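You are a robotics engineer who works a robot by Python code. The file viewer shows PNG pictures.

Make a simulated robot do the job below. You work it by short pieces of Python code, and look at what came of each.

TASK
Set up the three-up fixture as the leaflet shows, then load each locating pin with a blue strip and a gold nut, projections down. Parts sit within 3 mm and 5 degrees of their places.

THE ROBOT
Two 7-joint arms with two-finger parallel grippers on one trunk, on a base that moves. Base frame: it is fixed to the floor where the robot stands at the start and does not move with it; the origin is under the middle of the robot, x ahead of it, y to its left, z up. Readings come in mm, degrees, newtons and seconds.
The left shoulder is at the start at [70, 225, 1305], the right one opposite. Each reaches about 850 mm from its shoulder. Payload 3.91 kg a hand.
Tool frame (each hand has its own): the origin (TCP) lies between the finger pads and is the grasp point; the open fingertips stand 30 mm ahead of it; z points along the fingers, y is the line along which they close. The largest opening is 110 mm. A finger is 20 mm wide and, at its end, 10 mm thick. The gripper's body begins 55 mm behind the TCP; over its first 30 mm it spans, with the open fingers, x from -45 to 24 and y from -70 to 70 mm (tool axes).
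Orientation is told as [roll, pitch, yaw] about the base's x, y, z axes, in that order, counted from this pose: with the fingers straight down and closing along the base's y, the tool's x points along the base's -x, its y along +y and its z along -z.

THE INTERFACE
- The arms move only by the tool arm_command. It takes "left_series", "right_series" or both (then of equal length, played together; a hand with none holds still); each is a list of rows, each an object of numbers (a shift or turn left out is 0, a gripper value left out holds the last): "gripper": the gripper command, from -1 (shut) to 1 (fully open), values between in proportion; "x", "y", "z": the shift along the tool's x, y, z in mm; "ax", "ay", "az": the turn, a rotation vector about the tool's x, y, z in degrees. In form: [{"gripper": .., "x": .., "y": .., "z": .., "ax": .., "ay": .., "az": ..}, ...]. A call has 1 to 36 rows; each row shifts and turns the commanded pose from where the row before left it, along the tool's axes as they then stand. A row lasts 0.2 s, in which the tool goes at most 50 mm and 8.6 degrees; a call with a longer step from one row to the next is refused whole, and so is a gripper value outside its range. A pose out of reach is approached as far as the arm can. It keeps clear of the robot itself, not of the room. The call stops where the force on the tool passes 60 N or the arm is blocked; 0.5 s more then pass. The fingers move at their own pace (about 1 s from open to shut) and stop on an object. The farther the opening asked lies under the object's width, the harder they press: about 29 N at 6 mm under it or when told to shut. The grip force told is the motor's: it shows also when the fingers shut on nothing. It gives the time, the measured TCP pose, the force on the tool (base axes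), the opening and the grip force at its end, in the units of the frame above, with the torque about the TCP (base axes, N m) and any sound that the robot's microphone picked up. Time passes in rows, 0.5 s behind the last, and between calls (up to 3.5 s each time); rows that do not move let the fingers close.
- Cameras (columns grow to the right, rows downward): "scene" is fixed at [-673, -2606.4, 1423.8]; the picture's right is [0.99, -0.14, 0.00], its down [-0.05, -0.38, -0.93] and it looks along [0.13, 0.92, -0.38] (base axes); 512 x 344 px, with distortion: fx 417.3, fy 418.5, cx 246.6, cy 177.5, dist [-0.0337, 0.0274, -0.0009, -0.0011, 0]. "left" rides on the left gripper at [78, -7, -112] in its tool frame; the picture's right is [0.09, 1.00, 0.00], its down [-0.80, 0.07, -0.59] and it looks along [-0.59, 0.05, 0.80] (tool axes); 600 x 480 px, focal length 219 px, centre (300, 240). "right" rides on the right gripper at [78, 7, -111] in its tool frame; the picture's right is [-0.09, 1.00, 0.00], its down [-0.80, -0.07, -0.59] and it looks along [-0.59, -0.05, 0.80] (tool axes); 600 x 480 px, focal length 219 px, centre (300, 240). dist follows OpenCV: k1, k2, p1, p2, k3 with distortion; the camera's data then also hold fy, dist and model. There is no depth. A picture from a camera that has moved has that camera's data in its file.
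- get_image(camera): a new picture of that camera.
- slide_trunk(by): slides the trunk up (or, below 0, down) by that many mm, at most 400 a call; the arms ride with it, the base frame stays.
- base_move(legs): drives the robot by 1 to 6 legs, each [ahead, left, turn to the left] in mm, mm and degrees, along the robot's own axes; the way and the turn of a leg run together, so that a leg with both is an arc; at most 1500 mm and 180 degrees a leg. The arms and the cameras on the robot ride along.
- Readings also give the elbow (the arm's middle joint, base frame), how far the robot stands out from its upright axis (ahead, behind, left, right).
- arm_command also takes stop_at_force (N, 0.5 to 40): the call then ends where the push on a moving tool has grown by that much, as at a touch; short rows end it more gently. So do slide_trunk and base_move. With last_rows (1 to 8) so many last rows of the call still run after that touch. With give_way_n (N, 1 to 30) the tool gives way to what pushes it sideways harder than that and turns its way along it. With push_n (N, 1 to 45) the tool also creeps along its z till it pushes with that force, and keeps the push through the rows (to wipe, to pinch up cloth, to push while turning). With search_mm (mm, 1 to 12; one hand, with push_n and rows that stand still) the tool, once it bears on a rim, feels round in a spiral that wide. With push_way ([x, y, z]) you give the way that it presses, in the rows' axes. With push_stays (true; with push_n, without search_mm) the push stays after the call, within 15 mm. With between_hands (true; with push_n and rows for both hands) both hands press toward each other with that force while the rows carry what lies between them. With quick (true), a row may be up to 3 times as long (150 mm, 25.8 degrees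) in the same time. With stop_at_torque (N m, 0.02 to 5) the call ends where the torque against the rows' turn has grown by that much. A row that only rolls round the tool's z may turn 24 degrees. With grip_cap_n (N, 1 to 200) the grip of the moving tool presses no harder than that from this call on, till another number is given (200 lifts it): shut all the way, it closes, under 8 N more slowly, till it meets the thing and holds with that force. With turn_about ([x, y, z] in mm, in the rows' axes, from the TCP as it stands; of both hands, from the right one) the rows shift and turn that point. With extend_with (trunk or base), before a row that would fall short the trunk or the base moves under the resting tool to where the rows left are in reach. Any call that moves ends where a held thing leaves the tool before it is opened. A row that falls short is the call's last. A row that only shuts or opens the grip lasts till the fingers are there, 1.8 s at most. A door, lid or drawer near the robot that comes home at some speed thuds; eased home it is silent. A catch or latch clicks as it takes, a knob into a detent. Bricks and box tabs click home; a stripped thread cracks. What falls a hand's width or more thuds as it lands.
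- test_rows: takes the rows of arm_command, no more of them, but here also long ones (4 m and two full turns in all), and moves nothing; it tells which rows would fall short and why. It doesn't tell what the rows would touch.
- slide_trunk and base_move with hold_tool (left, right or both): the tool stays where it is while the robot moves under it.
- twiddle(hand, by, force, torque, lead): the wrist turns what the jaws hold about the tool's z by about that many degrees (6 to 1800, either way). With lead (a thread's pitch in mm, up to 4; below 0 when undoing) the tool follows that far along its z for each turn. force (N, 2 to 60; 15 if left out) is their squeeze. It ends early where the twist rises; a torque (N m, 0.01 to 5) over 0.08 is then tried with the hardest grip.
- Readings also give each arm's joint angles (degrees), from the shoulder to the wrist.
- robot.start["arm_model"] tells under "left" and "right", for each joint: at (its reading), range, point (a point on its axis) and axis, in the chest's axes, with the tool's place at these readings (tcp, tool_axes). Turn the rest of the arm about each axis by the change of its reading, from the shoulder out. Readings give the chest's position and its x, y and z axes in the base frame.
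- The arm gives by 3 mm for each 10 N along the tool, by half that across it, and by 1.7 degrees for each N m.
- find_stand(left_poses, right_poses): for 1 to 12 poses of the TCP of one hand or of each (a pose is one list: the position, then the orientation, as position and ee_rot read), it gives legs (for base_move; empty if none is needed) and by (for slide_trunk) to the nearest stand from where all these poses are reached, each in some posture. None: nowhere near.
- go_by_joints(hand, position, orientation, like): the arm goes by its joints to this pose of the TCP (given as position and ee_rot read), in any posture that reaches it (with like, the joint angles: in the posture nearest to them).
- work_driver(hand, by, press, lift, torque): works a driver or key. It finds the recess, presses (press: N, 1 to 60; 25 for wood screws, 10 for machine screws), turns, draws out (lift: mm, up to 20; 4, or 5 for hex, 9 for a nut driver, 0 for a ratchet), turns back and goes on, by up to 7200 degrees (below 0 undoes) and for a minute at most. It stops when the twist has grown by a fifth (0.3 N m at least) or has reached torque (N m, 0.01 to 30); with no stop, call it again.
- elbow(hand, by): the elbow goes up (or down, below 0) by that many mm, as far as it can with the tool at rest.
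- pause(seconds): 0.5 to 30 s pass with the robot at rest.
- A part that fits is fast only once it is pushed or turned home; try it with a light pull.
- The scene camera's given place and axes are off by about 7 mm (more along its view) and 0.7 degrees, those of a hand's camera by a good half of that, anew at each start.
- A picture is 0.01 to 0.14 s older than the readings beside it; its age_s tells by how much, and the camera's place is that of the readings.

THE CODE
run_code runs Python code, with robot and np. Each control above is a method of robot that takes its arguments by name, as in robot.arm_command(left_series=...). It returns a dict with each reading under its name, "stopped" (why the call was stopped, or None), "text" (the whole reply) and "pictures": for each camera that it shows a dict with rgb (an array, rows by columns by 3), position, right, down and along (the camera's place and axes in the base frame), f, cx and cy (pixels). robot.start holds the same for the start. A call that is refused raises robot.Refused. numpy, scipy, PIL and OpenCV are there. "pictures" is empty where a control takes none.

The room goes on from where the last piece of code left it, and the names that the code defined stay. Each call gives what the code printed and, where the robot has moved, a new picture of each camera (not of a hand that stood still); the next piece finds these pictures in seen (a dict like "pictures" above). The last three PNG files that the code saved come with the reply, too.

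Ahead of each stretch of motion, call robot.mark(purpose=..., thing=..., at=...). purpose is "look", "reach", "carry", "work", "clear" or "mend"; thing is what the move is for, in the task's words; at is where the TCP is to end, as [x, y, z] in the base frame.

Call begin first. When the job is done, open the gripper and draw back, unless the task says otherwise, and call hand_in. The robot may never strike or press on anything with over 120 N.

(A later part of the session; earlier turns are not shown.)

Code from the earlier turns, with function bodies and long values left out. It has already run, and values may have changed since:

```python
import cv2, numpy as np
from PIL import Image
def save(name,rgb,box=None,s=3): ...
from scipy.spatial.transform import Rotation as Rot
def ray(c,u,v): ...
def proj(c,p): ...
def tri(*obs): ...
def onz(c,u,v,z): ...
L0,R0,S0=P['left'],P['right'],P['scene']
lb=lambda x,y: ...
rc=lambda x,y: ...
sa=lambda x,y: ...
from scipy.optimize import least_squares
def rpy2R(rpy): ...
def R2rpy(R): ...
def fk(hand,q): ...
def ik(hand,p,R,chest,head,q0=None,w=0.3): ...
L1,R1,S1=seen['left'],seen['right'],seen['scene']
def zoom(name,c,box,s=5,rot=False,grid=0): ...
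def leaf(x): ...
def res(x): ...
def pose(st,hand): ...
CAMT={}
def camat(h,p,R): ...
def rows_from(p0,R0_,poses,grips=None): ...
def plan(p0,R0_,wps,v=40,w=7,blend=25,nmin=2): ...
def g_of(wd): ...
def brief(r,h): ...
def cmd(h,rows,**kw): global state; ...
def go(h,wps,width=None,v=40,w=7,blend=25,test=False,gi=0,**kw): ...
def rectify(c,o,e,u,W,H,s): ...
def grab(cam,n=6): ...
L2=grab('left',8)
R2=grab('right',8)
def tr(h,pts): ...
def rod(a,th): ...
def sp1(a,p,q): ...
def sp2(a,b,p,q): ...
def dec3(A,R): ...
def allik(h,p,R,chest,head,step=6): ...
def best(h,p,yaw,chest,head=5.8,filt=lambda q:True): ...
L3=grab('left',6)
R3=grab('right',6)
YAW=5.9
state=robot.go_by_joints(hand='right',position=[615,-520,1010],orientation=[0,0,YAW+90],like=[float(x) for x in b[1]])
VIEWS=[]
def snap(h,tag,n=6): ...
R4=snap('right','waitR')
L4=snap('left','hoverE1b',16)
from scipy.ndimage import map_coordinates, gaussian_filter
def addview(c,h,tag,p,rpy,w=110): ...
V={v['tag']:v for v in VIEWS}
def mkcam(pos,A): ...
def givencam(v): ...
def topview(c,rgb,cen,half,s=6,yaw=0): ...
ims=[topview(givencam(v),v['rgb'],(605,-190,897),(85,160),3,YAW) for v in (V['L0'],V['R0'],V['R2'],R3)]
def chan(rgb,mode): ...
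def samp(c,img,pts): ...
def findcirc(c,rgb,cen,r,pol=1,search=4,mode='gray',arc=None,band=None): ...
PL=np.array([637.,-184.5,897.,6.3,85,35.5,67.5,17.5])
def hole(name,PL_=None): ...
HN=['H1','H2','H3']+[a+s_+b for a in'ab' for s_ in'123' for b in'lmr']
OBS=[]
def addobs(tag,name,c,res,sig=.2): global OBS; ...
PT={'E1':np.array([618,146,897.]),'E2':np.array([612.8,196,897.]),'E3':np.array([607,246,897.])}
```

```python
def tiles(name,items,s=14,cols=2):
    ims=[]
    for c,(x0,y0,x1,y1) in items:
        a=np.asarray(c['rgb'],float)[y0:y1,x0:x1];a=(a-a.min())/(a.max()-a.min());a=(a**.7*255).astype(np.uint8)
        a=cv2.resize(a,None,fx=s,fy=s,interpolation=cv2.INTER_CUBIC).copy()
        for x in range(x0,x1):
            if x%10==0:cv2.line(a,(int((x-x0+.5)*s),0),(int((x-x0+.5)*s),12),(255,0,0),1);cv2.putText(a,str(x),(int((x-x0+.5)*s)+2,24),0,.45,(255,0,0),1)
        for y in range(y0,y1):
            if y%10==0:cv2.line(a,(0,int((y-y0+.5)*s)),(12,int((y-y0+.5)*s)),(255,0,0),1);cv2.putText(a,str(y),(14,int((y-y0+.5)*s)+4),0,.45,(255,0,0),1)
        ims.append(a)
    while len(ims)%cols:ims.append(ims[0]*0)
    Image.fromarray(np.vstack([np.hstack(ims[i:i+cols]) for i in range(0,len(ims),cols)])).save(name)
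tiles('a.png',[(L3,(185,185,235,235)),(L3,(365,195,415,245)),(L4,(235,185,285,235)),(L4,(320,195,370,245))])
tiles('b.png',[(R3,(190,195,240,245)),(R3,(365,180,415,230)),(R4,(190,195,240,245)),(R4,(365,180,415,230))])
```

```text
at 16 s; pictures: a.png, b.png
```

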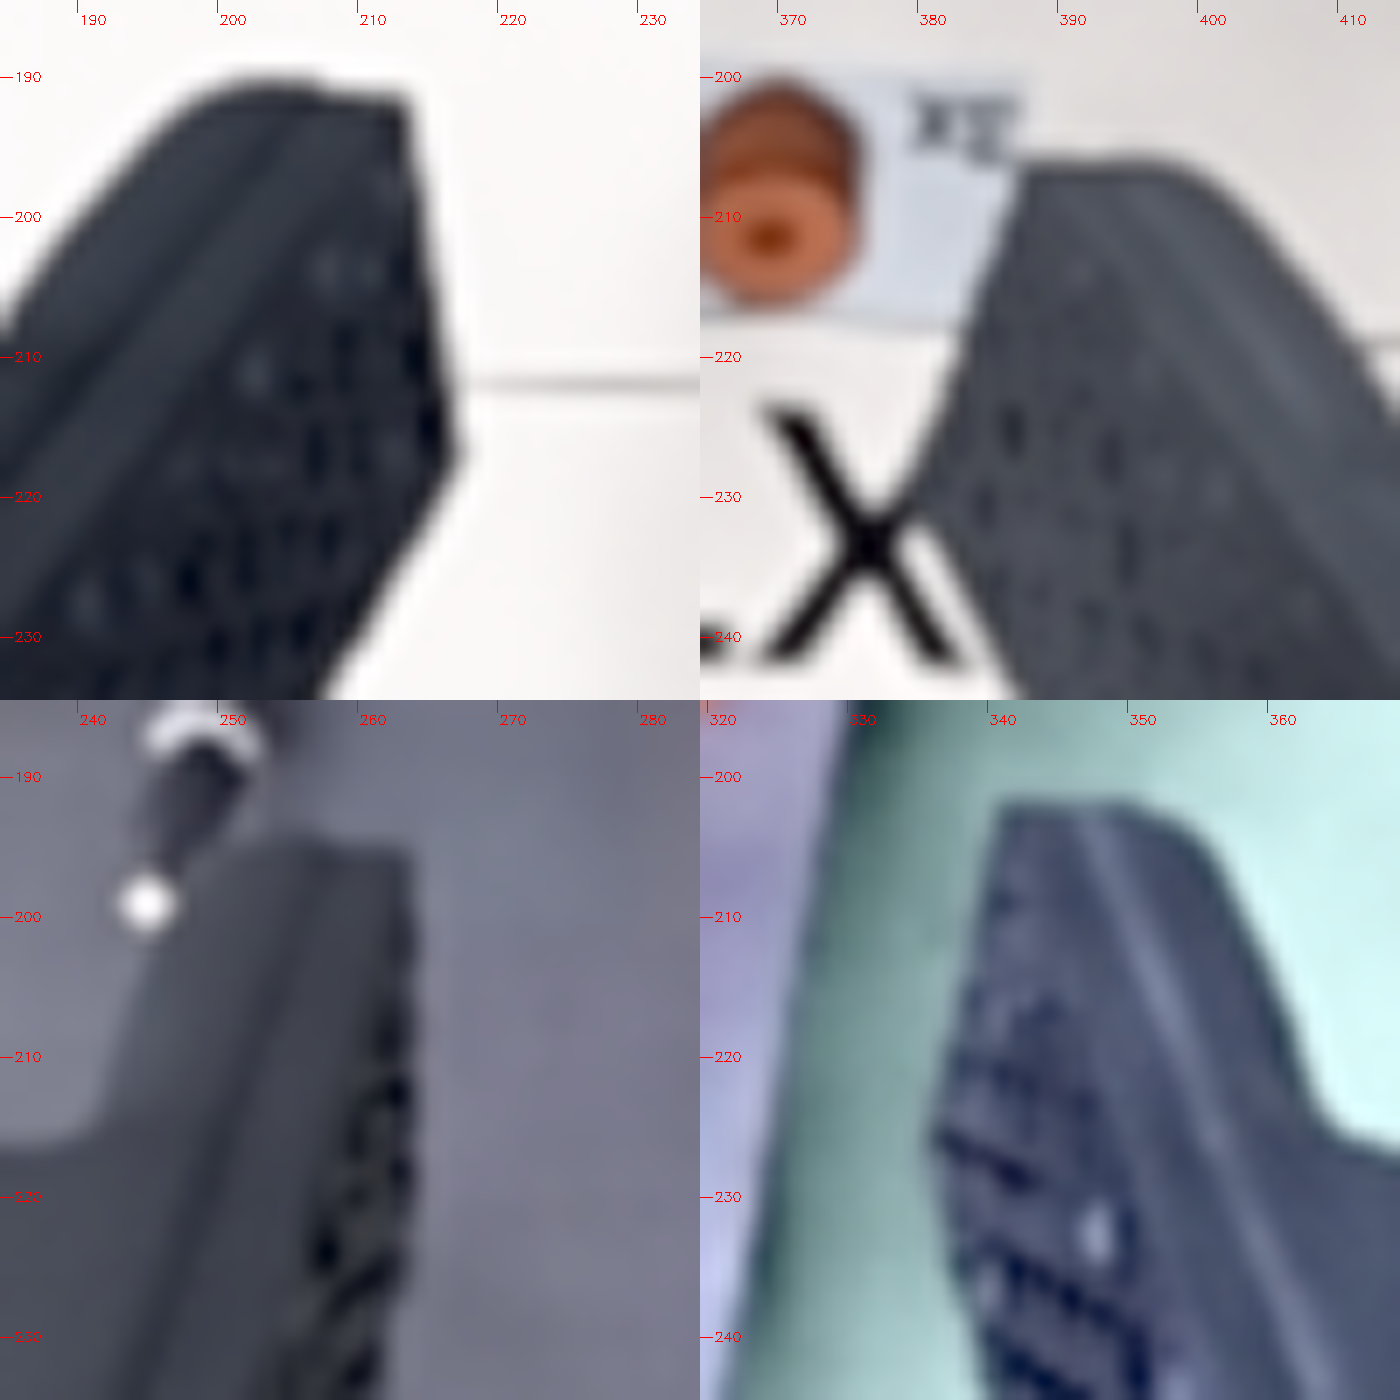

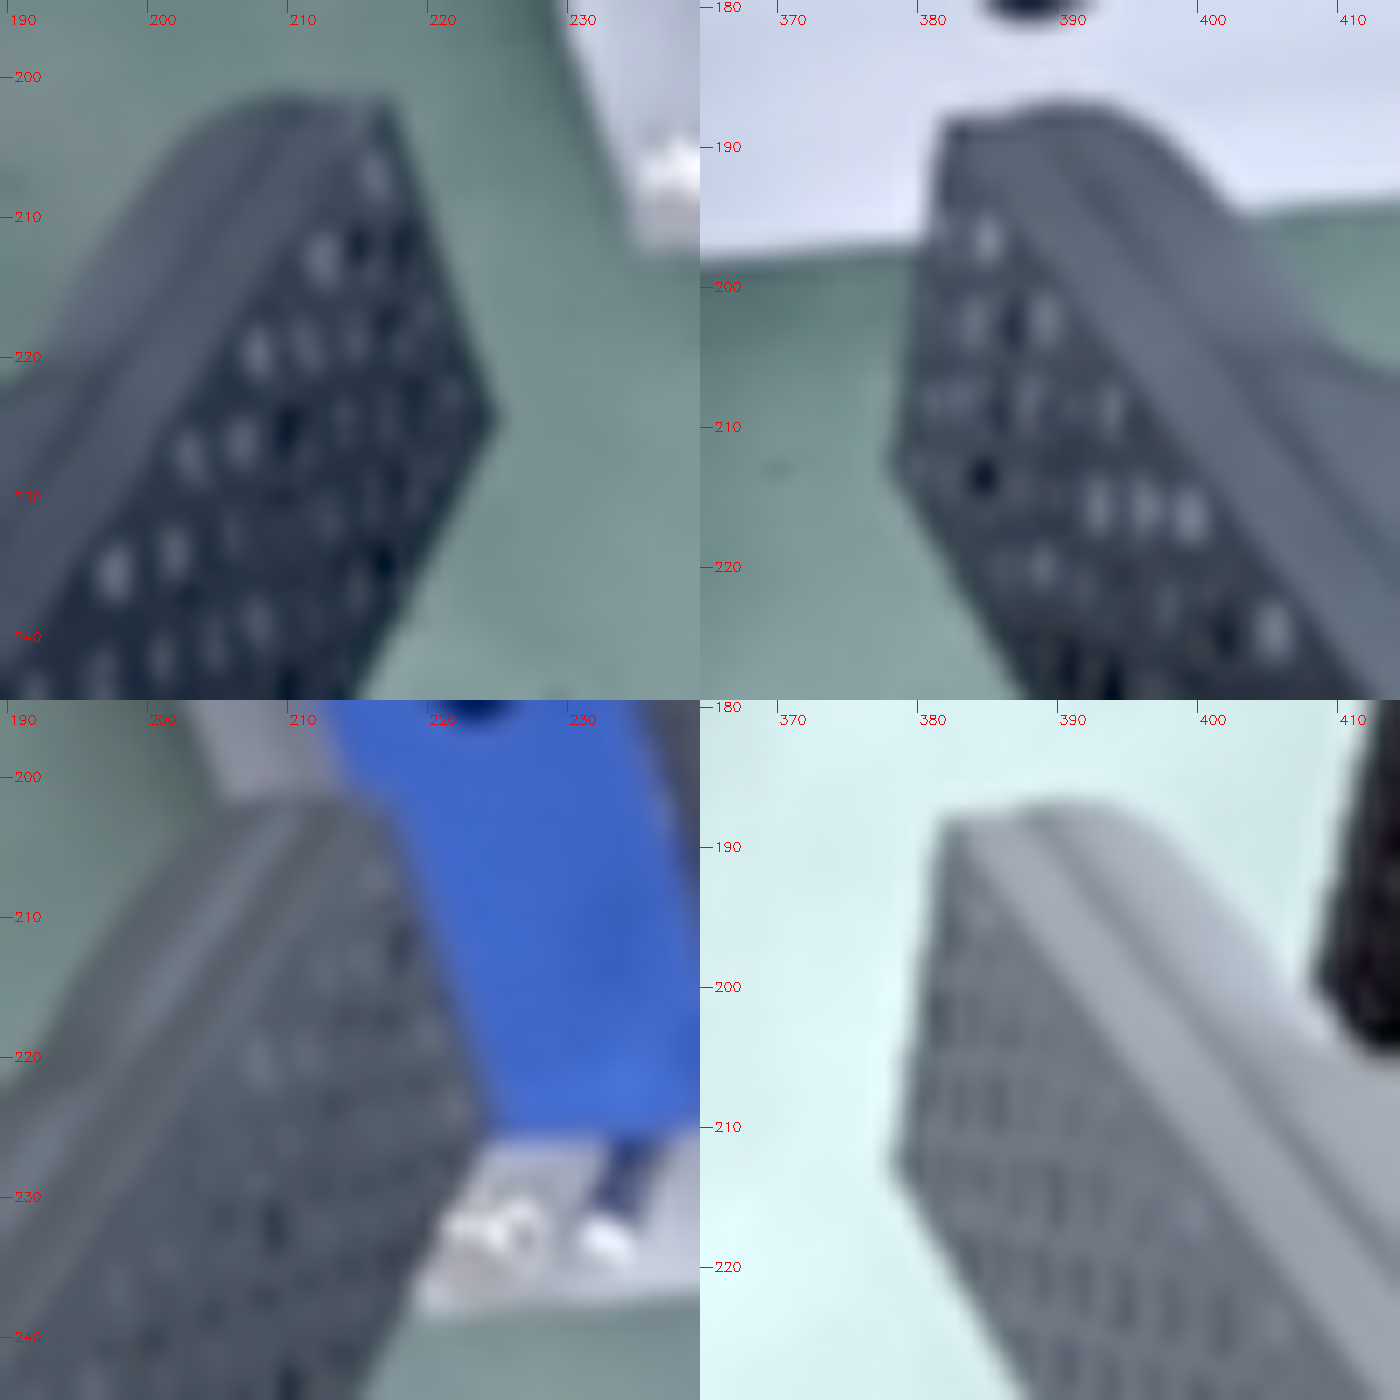

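```python
FING=[('left',110.1,1,-1,213.9,191.2),('left',110.1,-1,-1,217.6,217.7),('left',110.1,1,1,387.6,206.1),('left',110.1,-1,1,379.6,230.6),
('left',47.9,1,-1,263.9,195.1),('left',47.9,1,1,340.9,201.8),('left',47.9,-1,1,335.6,226.1),
('right',110.2,1,-1,217.6,201.6),('right',110.2,-1,-1,225.4,224.5),('right',110.2,1,1,381.9,188.0),('right',110.2,-1,1,377.9,212.7)]
for tag in('L0','L1','L4','R0'):
    c=givencam(V[tag])
    for nme in('E1','E2','E3'):
        f=findcirc(c,V[tag]['rgb'],PT[nme],15.5,-1,8,'red');f2=findcirc(c,V[tag]['rgb'],f[0],3.0,1,2,'red')
        if tag=='R0':addobs(tag,nme,c,f2,.7)
        else:addobs(tag,nme,c,(f[0]+f2[0])/2,.15)
# loose nuts' holes, strips' holes, black rests' tops
def seed(name,tag,u,v,z): PT[name]=onz(givencam(V[tag]),u,v,z)
seed('N1','L4',221.5,173.8,882);seed('N2','L4',295.5,248.5,882)
seed('S1','R4',328.5,183,890);seed('S2','R4',270.5,163.5,890);seed('S3','R4',222.7,192.3,890)
seed('B1','L4',242.8,151,897);seed('B2','L4',240,90,897)
for nme,r_,pol,mode,tags in(('N1',3.2,1,'red',('L0','L4','R0')),('N2',3.2,1,'red',('L0','L1','L4','R2')),('S1',3.4,1,'blue',('R2','R3','R4')),('S2',3.4,1,'blue',('R2','R3','R4')),('S3',3.4,1,'blue',('R2','R3','R4'))):
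    for tag in tags:
        c=givencam(V[tag]);f=findcirc(c,V[tag]['rgb'],PT[nme],r_,pol,8,mode);print(nme,tag,f and (f[0].round(1),np.round(f[1:],2)))
        if f:addobs(tag,nme,c,f,.3 if tag!='R0' and (tag,nme)!=('R2','N2') else .6)
PT.pop('B1');PT.pop('B2')
def givenmount(h):
    vs=[v for v in V.values() if v['hand']==h and v['tag']!='R3']
    t=np.mean([v['tR'].T@(v['position']-v['tp']) for v in vs],0)
    A=Rot.from_matrix([v['tR'].T@np.array([v['right'],v['down'],v['along']]).T for v in vs]).mean().as_matrix()
    return t,A
def toolest(v,GM):
    t,A=GM[v['hand']];Rc=Rot.from_matrix(np.array([v['right'],v['down'],v['along']]).T).as_matrix()@A.T
    R=Rot.from_matrix([Rc,v['tR']]).mean().as_matrix();return (v['tp']+v['position']-R@t)/2,R
MT={h:np.zeros(6) for h in('left','right')};FG=np.array([10.,26.,0.]);DV={}
def rv(x):return Rot.from_rotvec(np.radians(x)).as_matrix()
def BA(verbose=True,sp=.55,sr=.06):
    global PL,FG,GM
    GM={h:givenmount(h) for h in('left','right')}
    tags=sorted({o_[0] for o_ in OBS});names=sorted({o_[1] for o_ in OBS if o_[1] not in HN});TE={t:toolest(V[t],GM) for t in tags}
    by={t:[o_ for o_ in OBS if o_[0]==t] for t in tags}
    x0=np.r_[MT['left'],MT['right'],FG,PL,np.concatenate([PT[n] for n in names]),np.concatenate([DV.get(t,np.zeros(6)) for t in tags])]
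    k0=23;k1=k0+3*len(names);ni={n:i for i,n in enumerate(names)}
    def f(x,det=False):
        mt={'left':x[:6],'right':x[6:12]};fg=x[12:15];pl=x[15:23];pts=x[k0:k1].reshape(-1,3);dv=x[k1:].reshape(-1,6)
        M={h:(GM[h][0]+GM[h][1]@mt[h][:3],GM[h][1]@rv(mt[h][3:])) for h in mt};out=[];D={};hp={n:hole(n,pl) for n in HN}
        for h in mt:out.append(mt[h]/[3,3,6,.4,.4,.4])
        out.append((fg-[10,28,0])/[1.5,5,.3])
        rf=[(proj(mkcam(*M[h]),[sx*fg[0],sy*(w/2+fg[2]),fg[1]])-[u_,v_]) for h,w,sx,sy,u_,v_ in FING];out.append(np.ravel(rf)/.35);D['fing']=np.array(rf)
        for i,t in enumerate(tags):
            p,R=TE[t];p=p+dv[i,:3];R=rv(dv[i,3:])@R;m=M[V[t]['hand']];c=mkcam(p+R@m[0],R@m[1])
            X=np.array([hp[o_[1]] if o_[1] in hp else pts[ni[o_[1]]] for o_ in by[t]]);e_=proj(c,X)-np.array([o_[2] for o_ in by[t]])
            out.append((e_/np.array([o_[3] for o_ in by[t]])[:,None]).ravel());out.append(dv[i]/[sp,sp,sp,sr,sr,sr]);D[t]=e_
        for grp in SAMEZ:
            g=[pts[ni[n],2] for n in grp if n in ni]
            if len(g)>1:out.append((np.array(g)-np.mean(g))/.1)
        return (D,M) if det else np.concatenate(out)
    s=least_squares(f,x0,loss='soft_l1',f_scale=2,x_scale='jac');x=s.x
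    MT['left'],MT['right'],FG,PL=x[:6],x[6:12],x[12:15],x[15:23]
    for n in names:PT[n]=x[k0+3*ni[n]:k0+3*ni[n]+3]
    for i,t in enumerate(tags):DV[t]=x[k1+6*i:k1+6*i+6]
    D,M=f(x,True);globals()['MOUNT']=M
    sd=np.sqrt(np.diag(np.linalg.pinv(s.jac.T@s.jac)))
    if verbose:
        for h,i in(('left',0),('right',6)):print(h,MT[h].round(2),'sd',sd[i:i+6].round(2),'mount',M[h][0].round(1))
        print('FG',FG.round(2),sd[12:15].round(2),'PL',PL.round(2),sd[15:23].round(2))
        for n in names:print(n,PT[n].round(2),sd[k0+3*ni[n]:k0+3*ni[n]+3].round(2))
        for t in D:print(t,'rms',np.sqrt((D[t]**2).mean()).round(2),'max',abs(D[t]).max().round(2),DV[t].round(2) if t in DV else '')
SAMEZ=[('E1','E2','E3'),('N1','N2'),('S1','S2','S3')]
BA()
```

```text
N1 L0 (array([541.8, 131.9, 882. ]), array([2.5300e+00, 9.0000e-02, 1.7703e+02]))
N1 L4 (array([544.2, 136.5, 882. ]), array([3.2400e+00, 7.0000e-02, 1.5889e+02]))
N1 R0 (array([542.2, 134.6, 882. ]), array([ 2.35,  0.24, 61.26]))
N2 L0 (array([625.6,  57.4, 882. ]), array([2.5700e+00, 1.1000e-01, 1.3956e+02]))
N2 L1 (array([623.7,  60.6, 882. ]), array([2.7400e+00, 6.0000e-02, 2.0355e+02]))
N2 L4 (array([629.4,  60.6, 882. ]), array([2.7500e+00, 1.6000e-01, 1.6054e+02]))
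N2 R2 (array([622.9,  59.2, 882. ]), array([ 2.46,  0.19, 70.15]))
S1 R2 (array([ 575.2, -501.1,  890. ]), array([3.9600e+00, 1.0000e-01, 1.1808e+02]))
S1 R3 (array([ 576.5, -500.1,  890. ]), array([3.9300e+00, 9.0000e-02, 1.3495e+02]))
S1 R4 (array([ 582.4, -505.5,  890. ]), array([4.050e+00, 7.000e-02, 1.184e+02]))
S2 R2 (array([ 637.9, -521.3,  890. ]), array([  3.82,   0.13, 105.67]))
S2 R3 (array([ 639. , -520.3,  890. ]), array([3.7100e+00, 1.1000e-01, 1.1052e+02]))
S2 R4 (array([ 645.1, -525.8,  890. ]), array([4.04e+00, 7.00e-02, 9.48e+01]))
S3 R2 (array([ 694.4, -487.4,  890. ]), array([ 3.78,  0.13, 98.6 ]))
S3 R3 (array([ 695.7, -486.5,  890. ]), array([3.5300e+00, 8.0000e-02, 1.1315e+02]))
S3 R4 (array([ 701.6, -492.3,  890. ]), array([3.780e+00, 1.000e-01, 1.128e+02]))
left [-2.82  0.92 12.14  0.36  0.4  -0.05] sd [0.25 1.72 2.39 0.12 0.08 0.07] mount [  70.    -8.5 -100.4]
right [ 0.9   3.73  5.37  0.04  0.01 -0.  ] sd [0.27 1.73 2.37 0.11 0.07 0.07] mount [  72.7    6.8 -109.8]
FG [ 9.44 27.27  0.63] [0.1  2.88 0.21] PL [ 646.45 -182.39  891.93    6.46   84.92   35.96   67.96   17.46] [0.45 0.32 2.94 0.07 0.1  0.12 0.14 0.05]
E1 [624.34 147.12 894.98] [0.47 0.4  2.99]
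E2 [618.68 196.72 894.99] [0.49 0.43 2.99]
E3 [612.98 246.36 894.98] [0.52 0.51 2.99]
N1 [547.01 132.97 880.23] [0.53 0.47 3.  ]
N2 [629.13  60.61 880.22] [0.5  0.45 2.99]
S1 [ 581.77 -499.6   888.04] [0.51 0.5  3.09]
S2 [ 644.36 -519.78  888.04] [0.54 0.52 3.09]
S3 [ 700.87 -486.13  888.03] [0.65 0.52 3.09]
fing rms 0.29 max 0.81 
L0 rms 0.06 max 0.14 [ 0.09  0.3  -0.13  0.03 -0.01 -0.05]
L1 rms 0.06 max 0.13 [-0.34 -0.15 -0.02 -0.01  0.02 -0.  ]
L4 rms 0.06 max 0.16 [ 0.17  0.07  0.13 -0.01 -0.01  0.03]
R0 rms 0.13 max 0.42 [ 0.1  -0.44 -0.06 -0.01 -0.   -0.02]
R2 rms 0.06 max 0.19 [ 0.13  0.29  0.18  0.01 -0.01  0.  ]
R3 rms 0.05 max 0.14 [-0.55 -0.12 -0.19  0.    0.02  0.02]
R4 rms 0.07 max 0.13 [ 0.36  0.04  0.11  0.   -0.01  0.01]
at 16 s; pictures: none, as the robot has not moved
```

```python
TIP=FG[1];YAW=PL[3];RL=rpy2R([0,0,YAW-90])
CUR={}
def vpose(tag):
    v=V[tag];p,R=toolest(v,GM);d=DV.get(tag,np.zeros(6));return p+d[:3],rv(d[3:])@R
def vcam(tag):
    p,R=vpose(tag);m=MOUNT[V[tag]['hand']];return mkcam(p+R@m[0],R@m[1])
CUR['left']=vpose('L4');CUR['right']=vpose('R4')
def mv(h,wps,width=None,v=40,w=7.5,blend=25,gi=0,test=False,pre=(),post=(),nmin=2,**kw):
    p,R=CUR[h];ps=plan(p,R,wps,v,w,blend,nmin);gr=[None]*len(ps)
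    if width is not None: gr[min(gi,len(ps)-1)]=g_of(width)
    rows=list(pre)+rows_from(p,R,ps,gr)+list(post)
    if test: print(len(rows),robot.test_rows(**{h+'_series':rows})['text']);return
    r=cmd(h,rows,**kw);CUR[h]=ps[-1] if not r['stopped'] else pose(r,h)
    print('   aim',ps[-1][0].round(1),'read-aim',(np.array(r[h+'_position'])-ps[-1][0]).round(1));return r
ACT={n:((7.8 if n[0]=='H' else 3.0),1,'gray') for n in HN}
ACT.update({n:(3.1,1,'red') for n in('E1','E2','E3','N1','N2')});ACT.update({n:(3.9,1,'blue') for n in('S1','S2','S3')})
def P3(n):return hole(n) if n in HN else PT[n]
def hidden(h,c,p,R,w,X,margin=2.5,held=None):
    m=MOUNT[h];cl=mkcam(*m);uv=proj(c,X)
    if (X-c['position'])@c['along']<30 or not(4<uv[0]<595 and 4<uv[1]<268):return True
    for sy in(-1,1):
        for z0,z1,t in((TIP,0,12),(8,-55,24)):
            hull=cv2.convexHull(proj(cl,[[sx*10.5,sy*(w/2+d),z] for sx in(-1,1) for d in(0,t) for z in(z0,z1)]).astype(np.float32))
            if cv2.pointPolygonTest(hull,(float(uv[0]),float(uv[1])),True)>-margin*218.8/((X-c['position'])@c['along']):return True
    if held is not None:
        hull=cv2.convexHull(proj(cl,held).astype(np.float32))
        if cv2.pointPolygonTest(hull,(float(uv[0]),float(uv[1])),True)>-margin*218.8/((X-c['position'])@c['along']):return True
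    return False
def cyl(r,z0,z1,x=0,y=0):return [[x+r*np.cos(a),y+r*np.sin(a),z] for a in np.arange(0,6.28,.4) for z in(z0,z1)]
def loc(h,tag,held=None,n=5,skip=(),show=True,upd=True):
    global OBS
    v=snap(h,tag,n);V[tag]=v;DV[tag]=np.zeros(6);OBS=[o_ for o_ in OBS if o_[0]!=tag]
    p0,R0_=toolest(v,GM);m=MOUNT[h];found=[]
    for it in range(2):
        c=vcam(tag);p,R=vpose(tag);found=[]
        for nme,(r_,pol,mode) in ACT.items():
            X=P3(nme)
            if nme in skip or np.linalg.norm(X-c['position'])>330 or hidden(h,c,p,R,v['w'],X,r_+1,held):continue
            f=findcirc(c,v['rgb'],X,r_,pol,2.4 if it==0 else .8,mode)
            if f and f[3]>22 and f[2]<.33 and abs(f[1]-r_)<.7 and np.linalg.norm(f[0]-X)<(3 if it==0 else .9):found.append((nme,proj(c,f[0])))
        if not found:break
        X=np.array([P3(a) for a,b in found]);U=np.array([b for a,b in found])
        def f(d):
            R=rv(d[3:])@R0_;return np.r_[((proj(mkcam(p0+d[:3]+R@m[0],R@m[1]),X)-U)/.2).ravel(),d/[.6,.6,.6,.07,.07,.07]]
        s=least_squares(f,DV[tag],loss='soft_l1',f_scale=2);DV[tag]=s.x
    for a,b in found:OBS.append((tag,a,b,.2))
    p,R=vpose(tag)
    if show:print(tag,'vis',p.round(2),R2rpy(R).round(2),'vis-aim',(p-CUR[h][0]).round(2),'dv',DV[tag].round(2),[a for a,b in found],'rms',np.sqrt((s.fun[:-6]**2).mean()).round(2)*.2 if found else None)
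    if upd:CUR[h]=(p,R)
    return v
tg=PT['E1']+[0,0,TIP-16]
robot.mark(purpose="reach",thing="copper electrode",at=tg.round().tolist())
mv('left',[(tg+[0,0,35],RL),(tg,RL)],v=25)
v=loc('left','gE1')
zoom('a.png',v,(170,0,450,290),4)
```

```text
t 17.5 left p [627.4, 144.5, 905.2] rpy [-0.2, 0.3, -83.8] F [0.8, -0.7, -0.6] T [0.04, 0.0, 0.01] w 47.9 gf 0.2 q [96.8, 54.9, -125.6, 94.6, -60.0, 1.4, 39.0] stopped None
  >> left joints allow a turn about the tool's z of: [210.0, -140.0]
   aim [624.3 147.1 906.3] read-aim [ 3.1 -2.6 -1.1]
gE1 vis [626.44 145.76 905.  ] [ -0.22   0.36 -83.91] vis-aim [ 2.1  -1.36 -1.26] dv [-0.34  0.46 -0.58  0.02  0.02 -0.1 ] ['E1', 'E2', 'N1'] rms 0.192
at 17 s; pictures: scene, left, a.png
```

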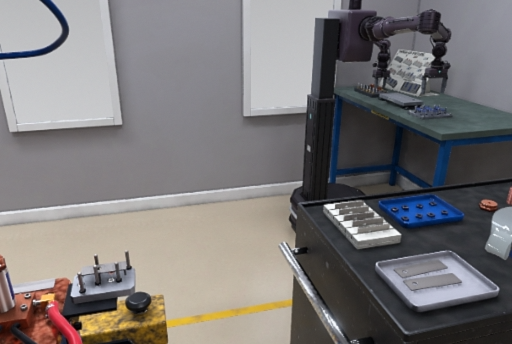

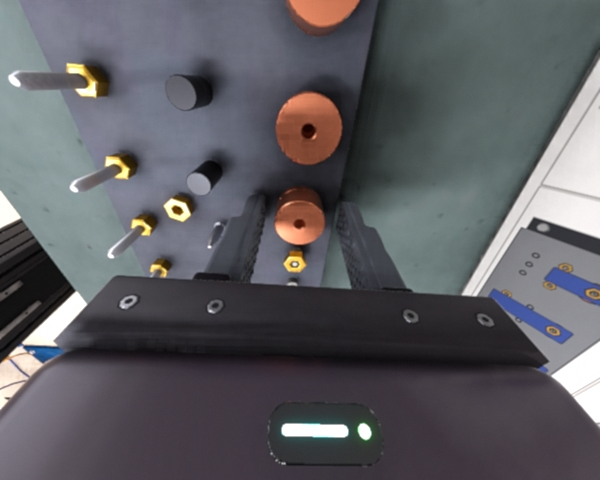

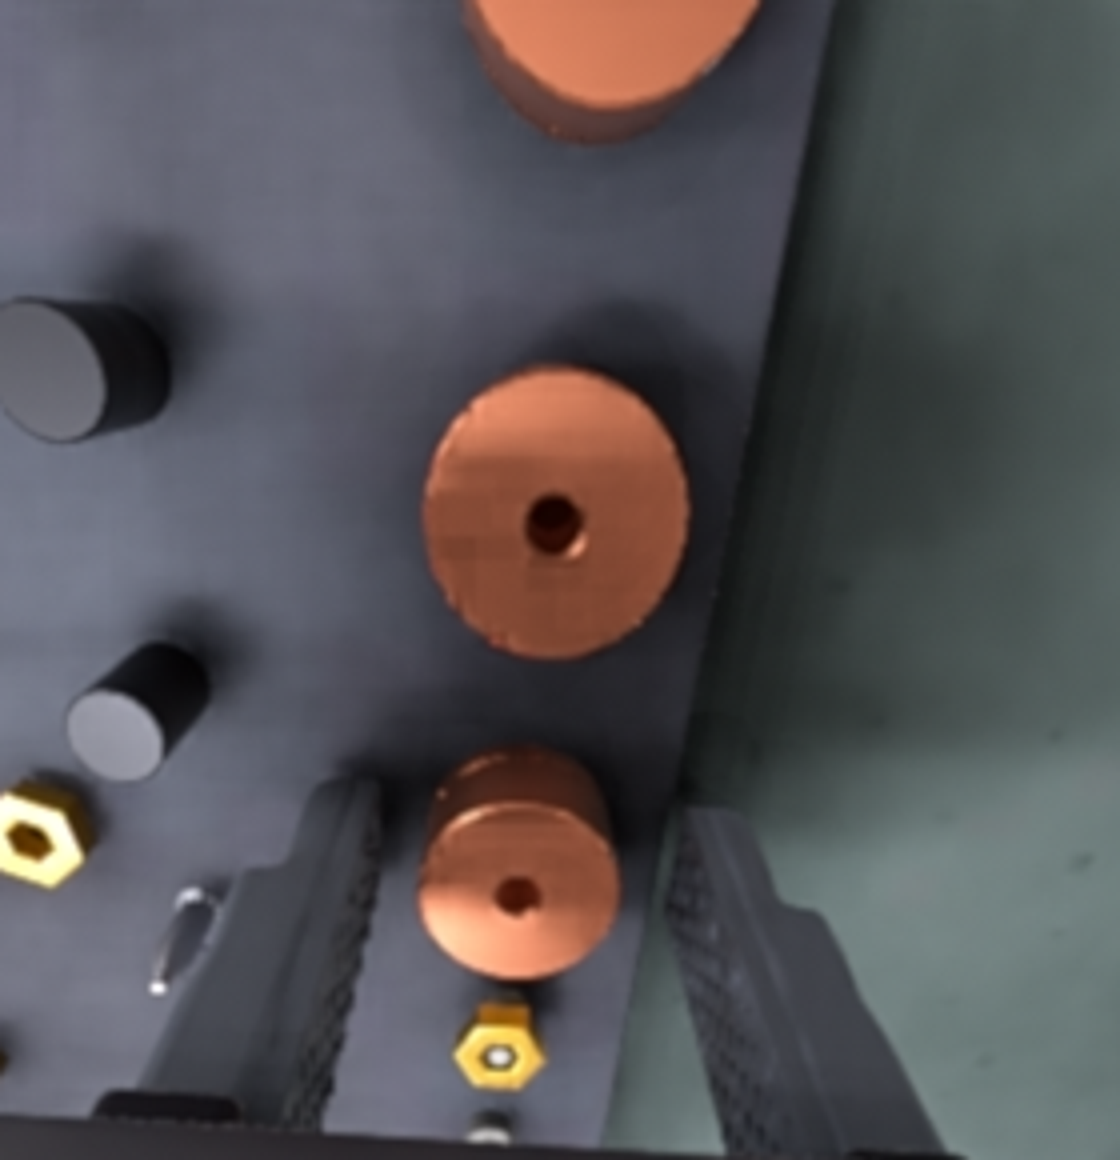

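```python
robot.mark(purpose="reach",thing="copper electrode",at=tg.round().tolist())
mv('left',[(tg,RL)],nmin=1,v=25,post=[{'gripper':-1}])
v=loc('left','cE1')
zoom('a.png',v,(230,150,370,290),8)
```

```text
t 18.9 left p [623.1, 148.7, 906.7] rpy [0.0, -0.1, -83.4] F [-0.9, 0.7, 2.5] T [0.0, 0.03, 0.0] w 29.3 gf 28.6 q [96.9, 56.1, -125.4, 95.0, -59.8, 1.4, 38.8] stopped None
  >> left joints allow a turn about the tool's z of: [210.0, -140.0]
   aim [624.3 147.1 906.3] read-aim [-1.2  1.6  0.4]
cE1 vis [623.73 148.76 906.14] [ 1.000e-02 -1.700e-01 -8.337e+01] vis-aim [-0.61  1.64 -0.12] dv [ 0.72 -0.28 -0.16  0.01  0.01 -0.02] ['E1', 'E2', 'N1'] rms 0.30600000000000005
at 19 s; pictures: scene, left, a.png
```

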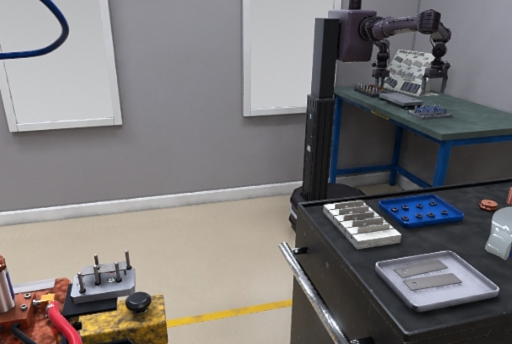

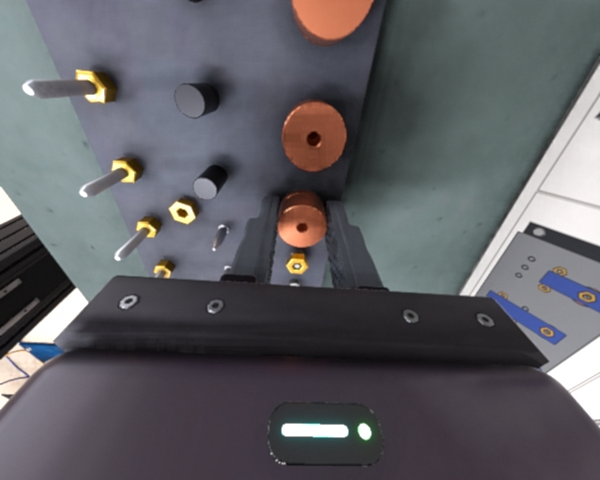

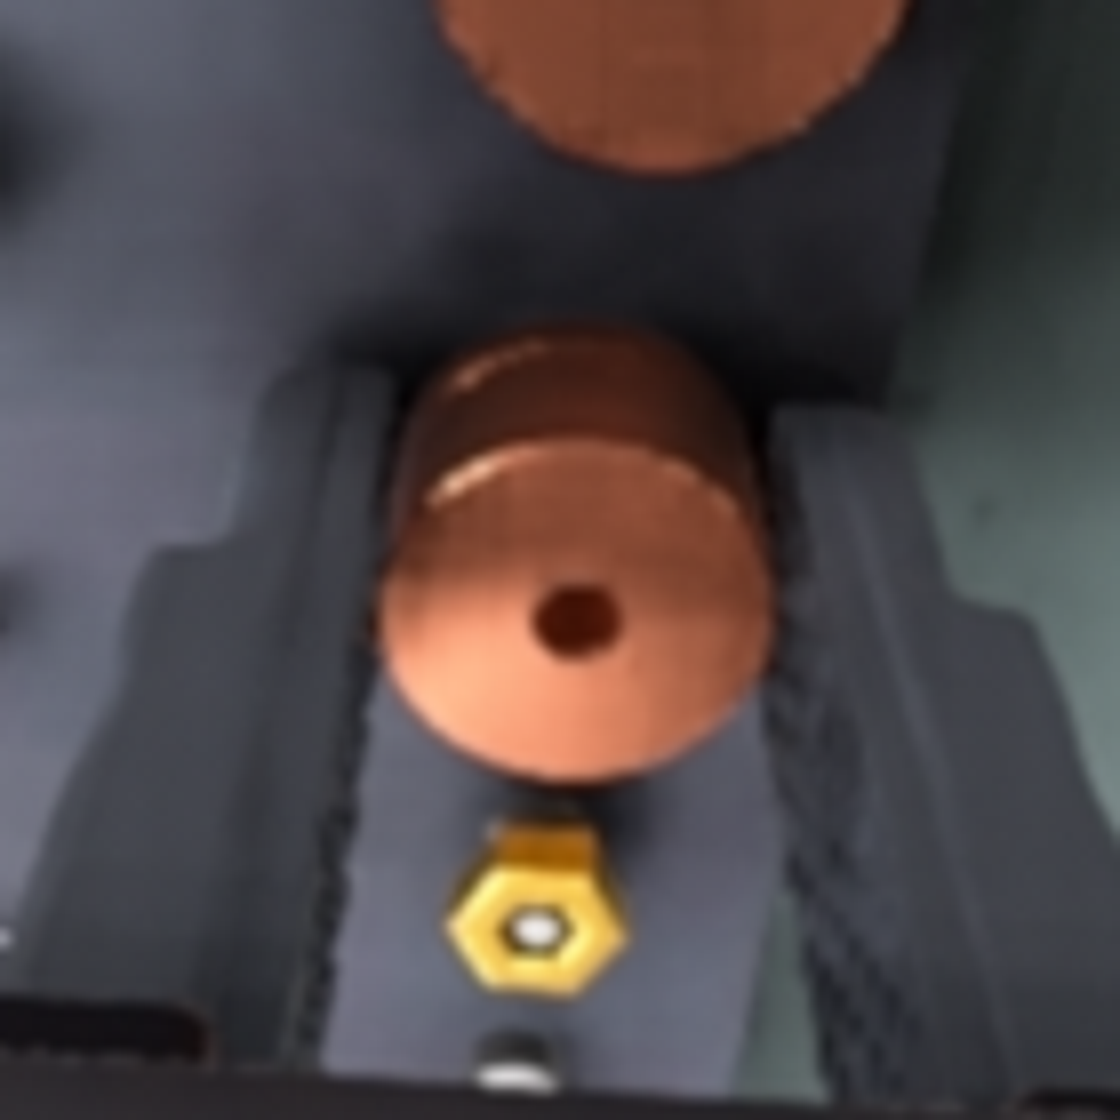

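```python
def held_circ(v,z,r,pol,mode,xy=(0,0),search=3,arc=None):
    """circle on a held part, in tool axes"""
    c=mkcam(*MOUNT[v['hand']]);return findcirc(c,v['rgb'],[xy[0],xy[1],z],r,pol,search,mode,arc)
zt=CUR['left'][0][2]-PT['E1'][2];print('top in tool z',zt)
print(held_circ(v,zt,3.1,1,'red'),held_circ(v,zt,15,-1,'red'))
ACT.pop('E1');OBS=[o_ for o_ in OBS if not(o_[0]=='cE1' and o_[1]=='E1')]
p=CUR['left'][0];hv=hole('H3')+[0,0,22+zt+28]
robot.mark(purpose="carry",thing="copper electrode",at=(hole('H3')+[0,0,22+zt]).round().tolist())
Z=[{},{}]
mv('left',[(p+[0,0,62],RL),(hv+[0,0,12],RL),(hv,RL)],v=42,blend=28,pre=[{'z':-3}],post=Z)
v=loc('left','hH3',held=cyl(15.5,zt,zt+24))
print(held_circ(v,zt,3.1,1,'red'),held_circ(v,zt,15,-1,'red'))
zoom('a.png',v,(130,0,470,290),4)
```

```text
top in tool z 11.154575731055047
(array([-1.82641441,  0.04981541, 11.15457573]), np.float64(3.314155357711444), 0.06052434568639985, 115.64102884243691) (array([-1.52056705,  0.02314859, 11.15457573]), np.float64(15.148517474083361), 0.19103069330184858, 84.76683282653974)
t 23.0 left p [657.5, -265.5, 957.4] rpy [0.0, -0.1, -83.4] F [-0.1, -0.9, -1.9] T [0.05, -0.01, -0.02] w 29.3 gf 29.4 q [94.9, -6.1, -113.2, 75.9, -67.7, 10.2, 83.8] stopped None
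  >> left joints allow a turn about the tool's z of: [150.0, -90.0]
   aim [ 656.  -266.8  953.1] read-aim [1.5 1.3 4.3]
hH3 vis [ 656.43 -265.89  956.28] [-2.00e-02 -1.50e-01 -8.34e+01] vis-aim [0.42 0.87 3.19] dv [-0.44 -0.63 -0.48 -0.03 -0.   -0.05] ['H2', 'a2m', 'a2r', 'a3l', 'a3m', 'b2m', 'b2r', 'b3l', 'b3m', 'b3r'] rms 0.05600000000000001
(array([-1.48084605, -0.12247766, 11.15457573]), np.float64(2.951430127942776), 0.2118872275793791, 62.32633823685942) (array([-1.51629027, -0.85811401, 11.15457573]), np.float64(15.374779469628914), 0.27097970912497954, 20.922333717648655)
at 23 s; pictures: scene, left, a.png
```

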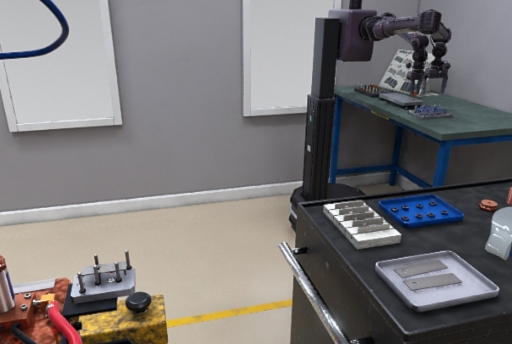

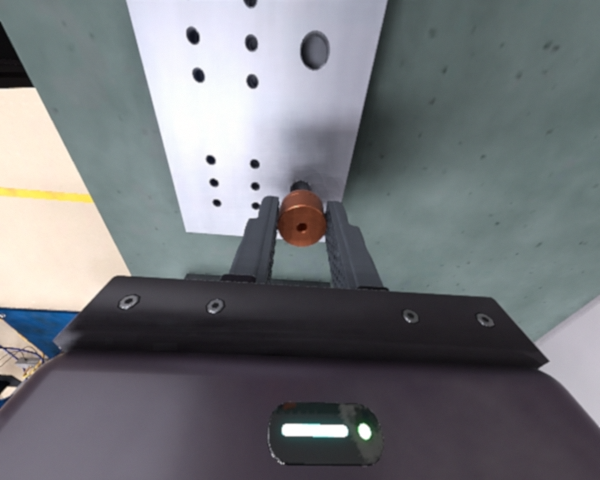

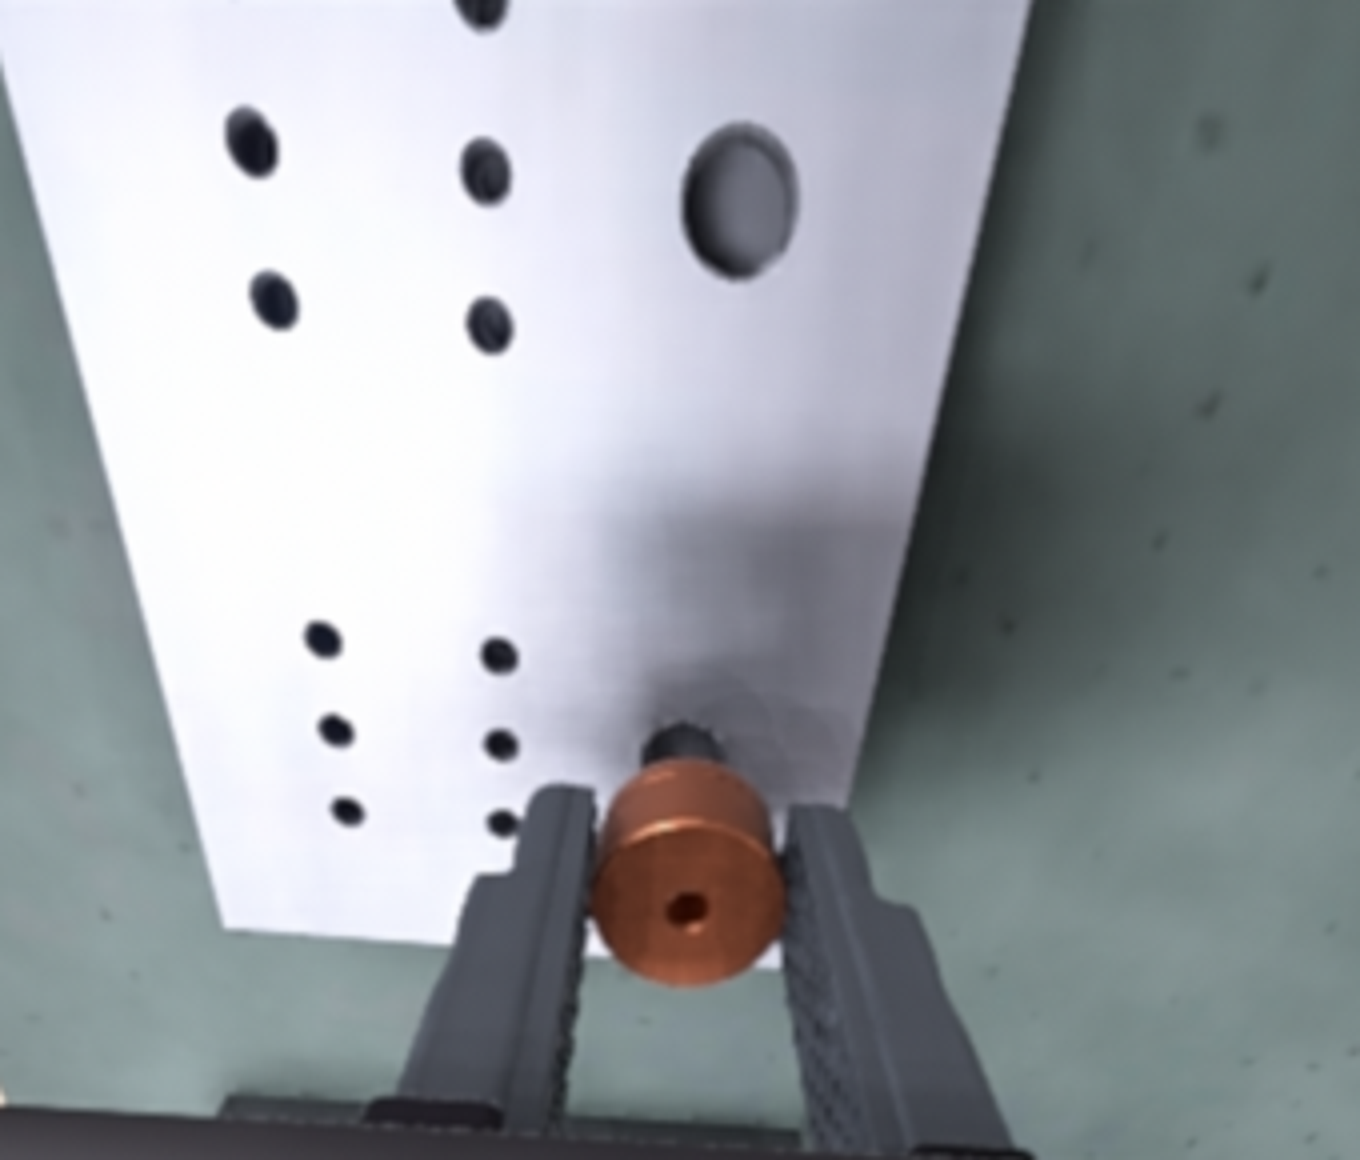

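```python
off=np.array([-1.55,0,zt])
def tcp_for(X,off,R):return np.array(X)-R@np.array(off)
seat=tcp_for(hole('H3')+[0,0,22],off,RL);print(seat)
robot.mark(purpose="carry",thing="copper electrode",at=seat.round().tolist())
def descend(h,seat,R,over=2.5,first=6,step=5,force=10,**kw):
    p,R0_=CUR[h];zs=[p[2]-first]
    while zs[-1]>seat[2]-over+1e-6:zs.append(max(zs[-1]-step,seat[2]-over))
    ps=[(np.array([seat[0],seat[1],z]),R) for z in zs]
    r=cmd(h,rows_from(p,R0_,ps),stop_at_force=force,**kw);CUR[h]=pose(r,h);print('   read-seat',(np.array(r[h+'_position'])-seat).round(1));return r
descend('left',seat,RL)
v=loc('left','iH3',held=cyl(15.5,zt,zt+24));print('vis-seat',(CUR['left'][0]-seat).round(2))
print(held_circ(v,zt,3.1,1,'red'))
zoom('a.png',v,(200,130,400,290),6)
```

```text
[ 655.83545326 -265.22833705  925.08757062]
t 24.9 left p [656.5, -265.5, 924.2] rpy [0.2, 0.2, -83.3] F [3.4, 3.0, 4.5] T [-0.07, 0.07, 0.23] w 29.3 gf 29.0 q [91.3, -7.7, -115.6, 72.7, -65.7, 8.2, 82.8] stopped None
  >> left joints allow a turn about the tool's z of: [130.0, -100.0] | heard: snap
   read-seat [ 0.7 -0.3 -0.9]
iH3 vis [ 655.79 -265.53  924.47] [  0.15   0.21 -83.31] vis-aim [-0.71 -0.03  0.27] dv [-0.21 -0.23 -0.56 -0.02  0.   -0.05] ['H2', 'a2m', 'a2r', 'a3l', 'b2m', 'b2r', 'b3l', 'b3m', 'b3r'] rms 0.057999999999999996
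vis-seat [-0.05 -0.3  -0.62]
(array([-1.11983939, -0.1080291 , 11.15457573]), np.float64(2.973877643726798), 0.1473538093319689, 49.87851893753386)
at 25 s; pictures: scene, left, a.png
```

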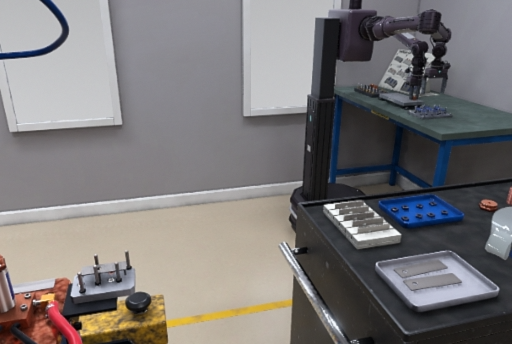

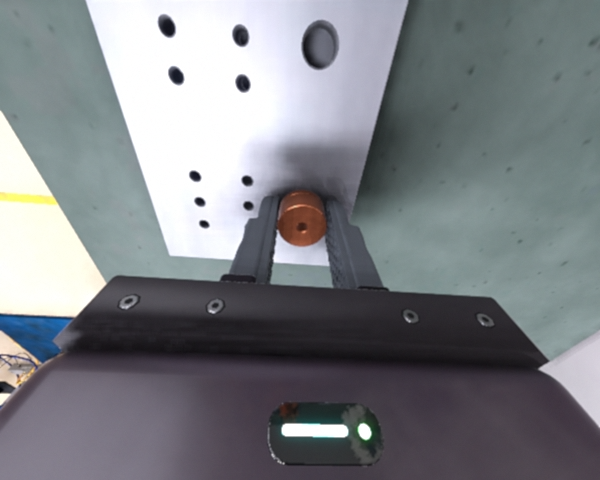

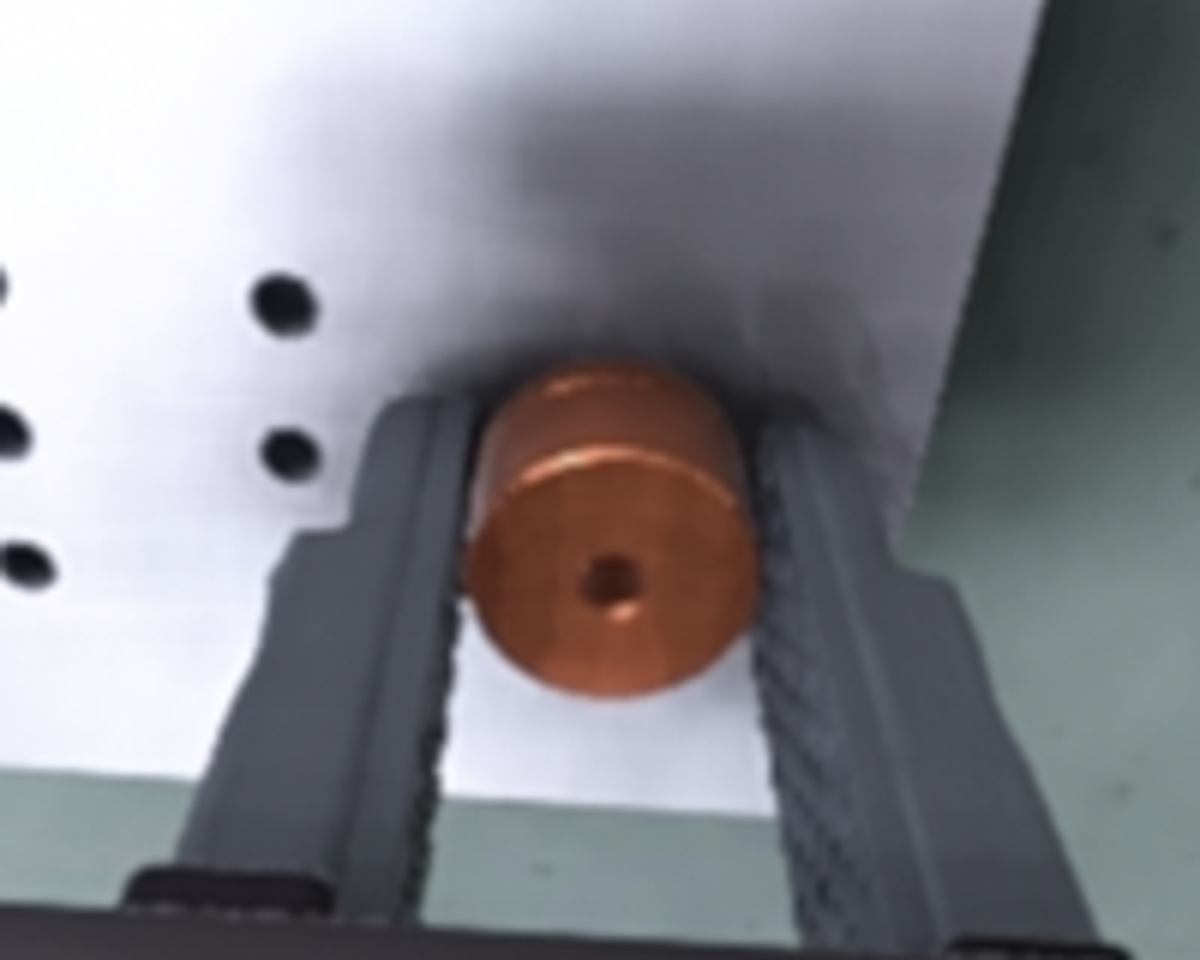

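```python
robot.mark(purpose="work",thing="copper electrode",at=(seat+[0,0,1]).round().tolist())
r=cmd('left',[{'z':-2.5},{'z':-1.8}])
v=loc('left','pH3',held=cyl(15.5,zt,zt+24));print('vis-seat',(CUR['left'][0]-seat).round(2))
print(held_circ(v,zt,3.1,1,'red'))
```

```text
t 25.5 left p [656.5, -265.5, 924.2] rpy [0.2, 0.2, -83.3] F [4.9, 1.3, -4.8] T [-0.06, 0.03, 0.19] w 29.3 gf 29.0 q [91.4, -7.4, -115.4, 73.4, -65.8, 7.9, 83.1] stopped None
  >> left joints allow a turn about the tool's z of: [140.0, -100.0]
pH3 vis [ 655.79 -265.53  924.46] [  0.14   0.21 -83.31] vis-aim [ 0. -0. -0.] dv [-0.2  -0.28 -0.56 -0.02  0.   -0.04] ['H2', 'a2m', 'a2r', 'a3l', 'b2m', 'b2r', 'b3l', 'b3m', 'b3r'] rms 0.057999999999999996
vis-seat [-0.05 -0.3  -0.62]
(array([-1.14351167, -0.15478626, 11.15457573]), np.float64(2.974331068200176), 0.14078230814067588, 46.68413238061002)
at 26 s; pictures: scene
```

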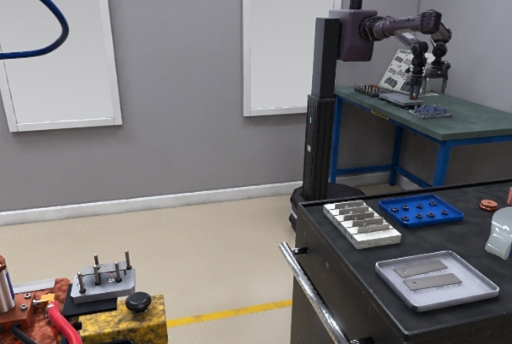

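```python
CUR['left']=(seat+[0,0,1.8],RL)
PT['F3']=hole('H3')+[0,0,21.4]
def release_to(h,thing,tg,R,width,zsafe,w_open=None,nxt=None,app=35,v=45,up=None,settle=2):
    """open, rise, and flow on to the next grasp pose"""
    p,R0_=CUR[h]
    robot.mark(purpose="clear",thing=thing,at=(np.r_[p[:2],zsafe]).round().tolist())
    cmd(h,[{'gripper':g_of(w_open or width)}])
    robot.mark(purpose="reach",thing=nxt or thing,at=np.round(tg).tolist())
    return mv(h,[(np.r_[p[:2],zsafe],R0_),(np.r_[tg[:2],max(zsafe,tg[2]+app)],R),(tg,R)],width=width,gi=3,v=v,blend=22,post=[{}]*settle)
tg=PT['E2']+[0,0,TIP-16]
release_to('left','copper electrode',tg,RL,46,968)
v=loc('left','gE2')
zt=CUR['left'][0][2]-PT['E2'][2];print(zt,held_circ(v,zt,3.1,1,'red'),held_circ(v,zt,15,-1,'red'))
zoom('a.png',v,(150,0,450,290),4)
```

```text
t 27.1 left p [655.9, -264.8, 925.2] rpy [0.1, 0.3, -83.3] F [0.1, -0.3, -0.4] T [0.02, 0.0, -0.01] w 45.6 gf 0.0 q [91.2, -7.6, -115.5, 72.5, -65.8, 8.3, 82.6] stopped None
  >> left joints allow a turn about the tool's z of: [130.0, -100.0]
t 30.7 left p [619.3, 194.8, 908.9] rpy [0.0, 0.2, -83.8] F [0.2, 0.3, 0.1] T [-0.02, -0.01, -0.03] w 45.6 gf 0.1 q [97.2, 60.6, -125.5, 91.7, -60.7, 2.3, 31.0] stopped None
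  >> left joints allow a turn about the tool's z of: [210.0, -140.0]
   aim [618.7 196.7 906.3] read-aim [ 0.6 -1.9  2.6]
gE2 vis [618.66 195.41 908.56] [-4.00e-02  2.30e-01 -8.38e+01] vis-aim [-0.01 -1.31  2.3 ] dv [-0.17 -0.1  -0.7   0.    0.   -0.03] ['E2', 'E3'] rms 0.16000000000000003
13.572318005375564 (array([ 1.16766169,  0.30876059, 13.57231801]), np.float64(3.3496648713773127), 0.15617234528180252, 132.07798890974368) (array([ 1.37795523,  0.09897724, 13.57231801]), np.float64(15.094070954183815), 0.2095217769123247, 98.39571066310327)
at 31 s; pictures: scene, left, a.png
```

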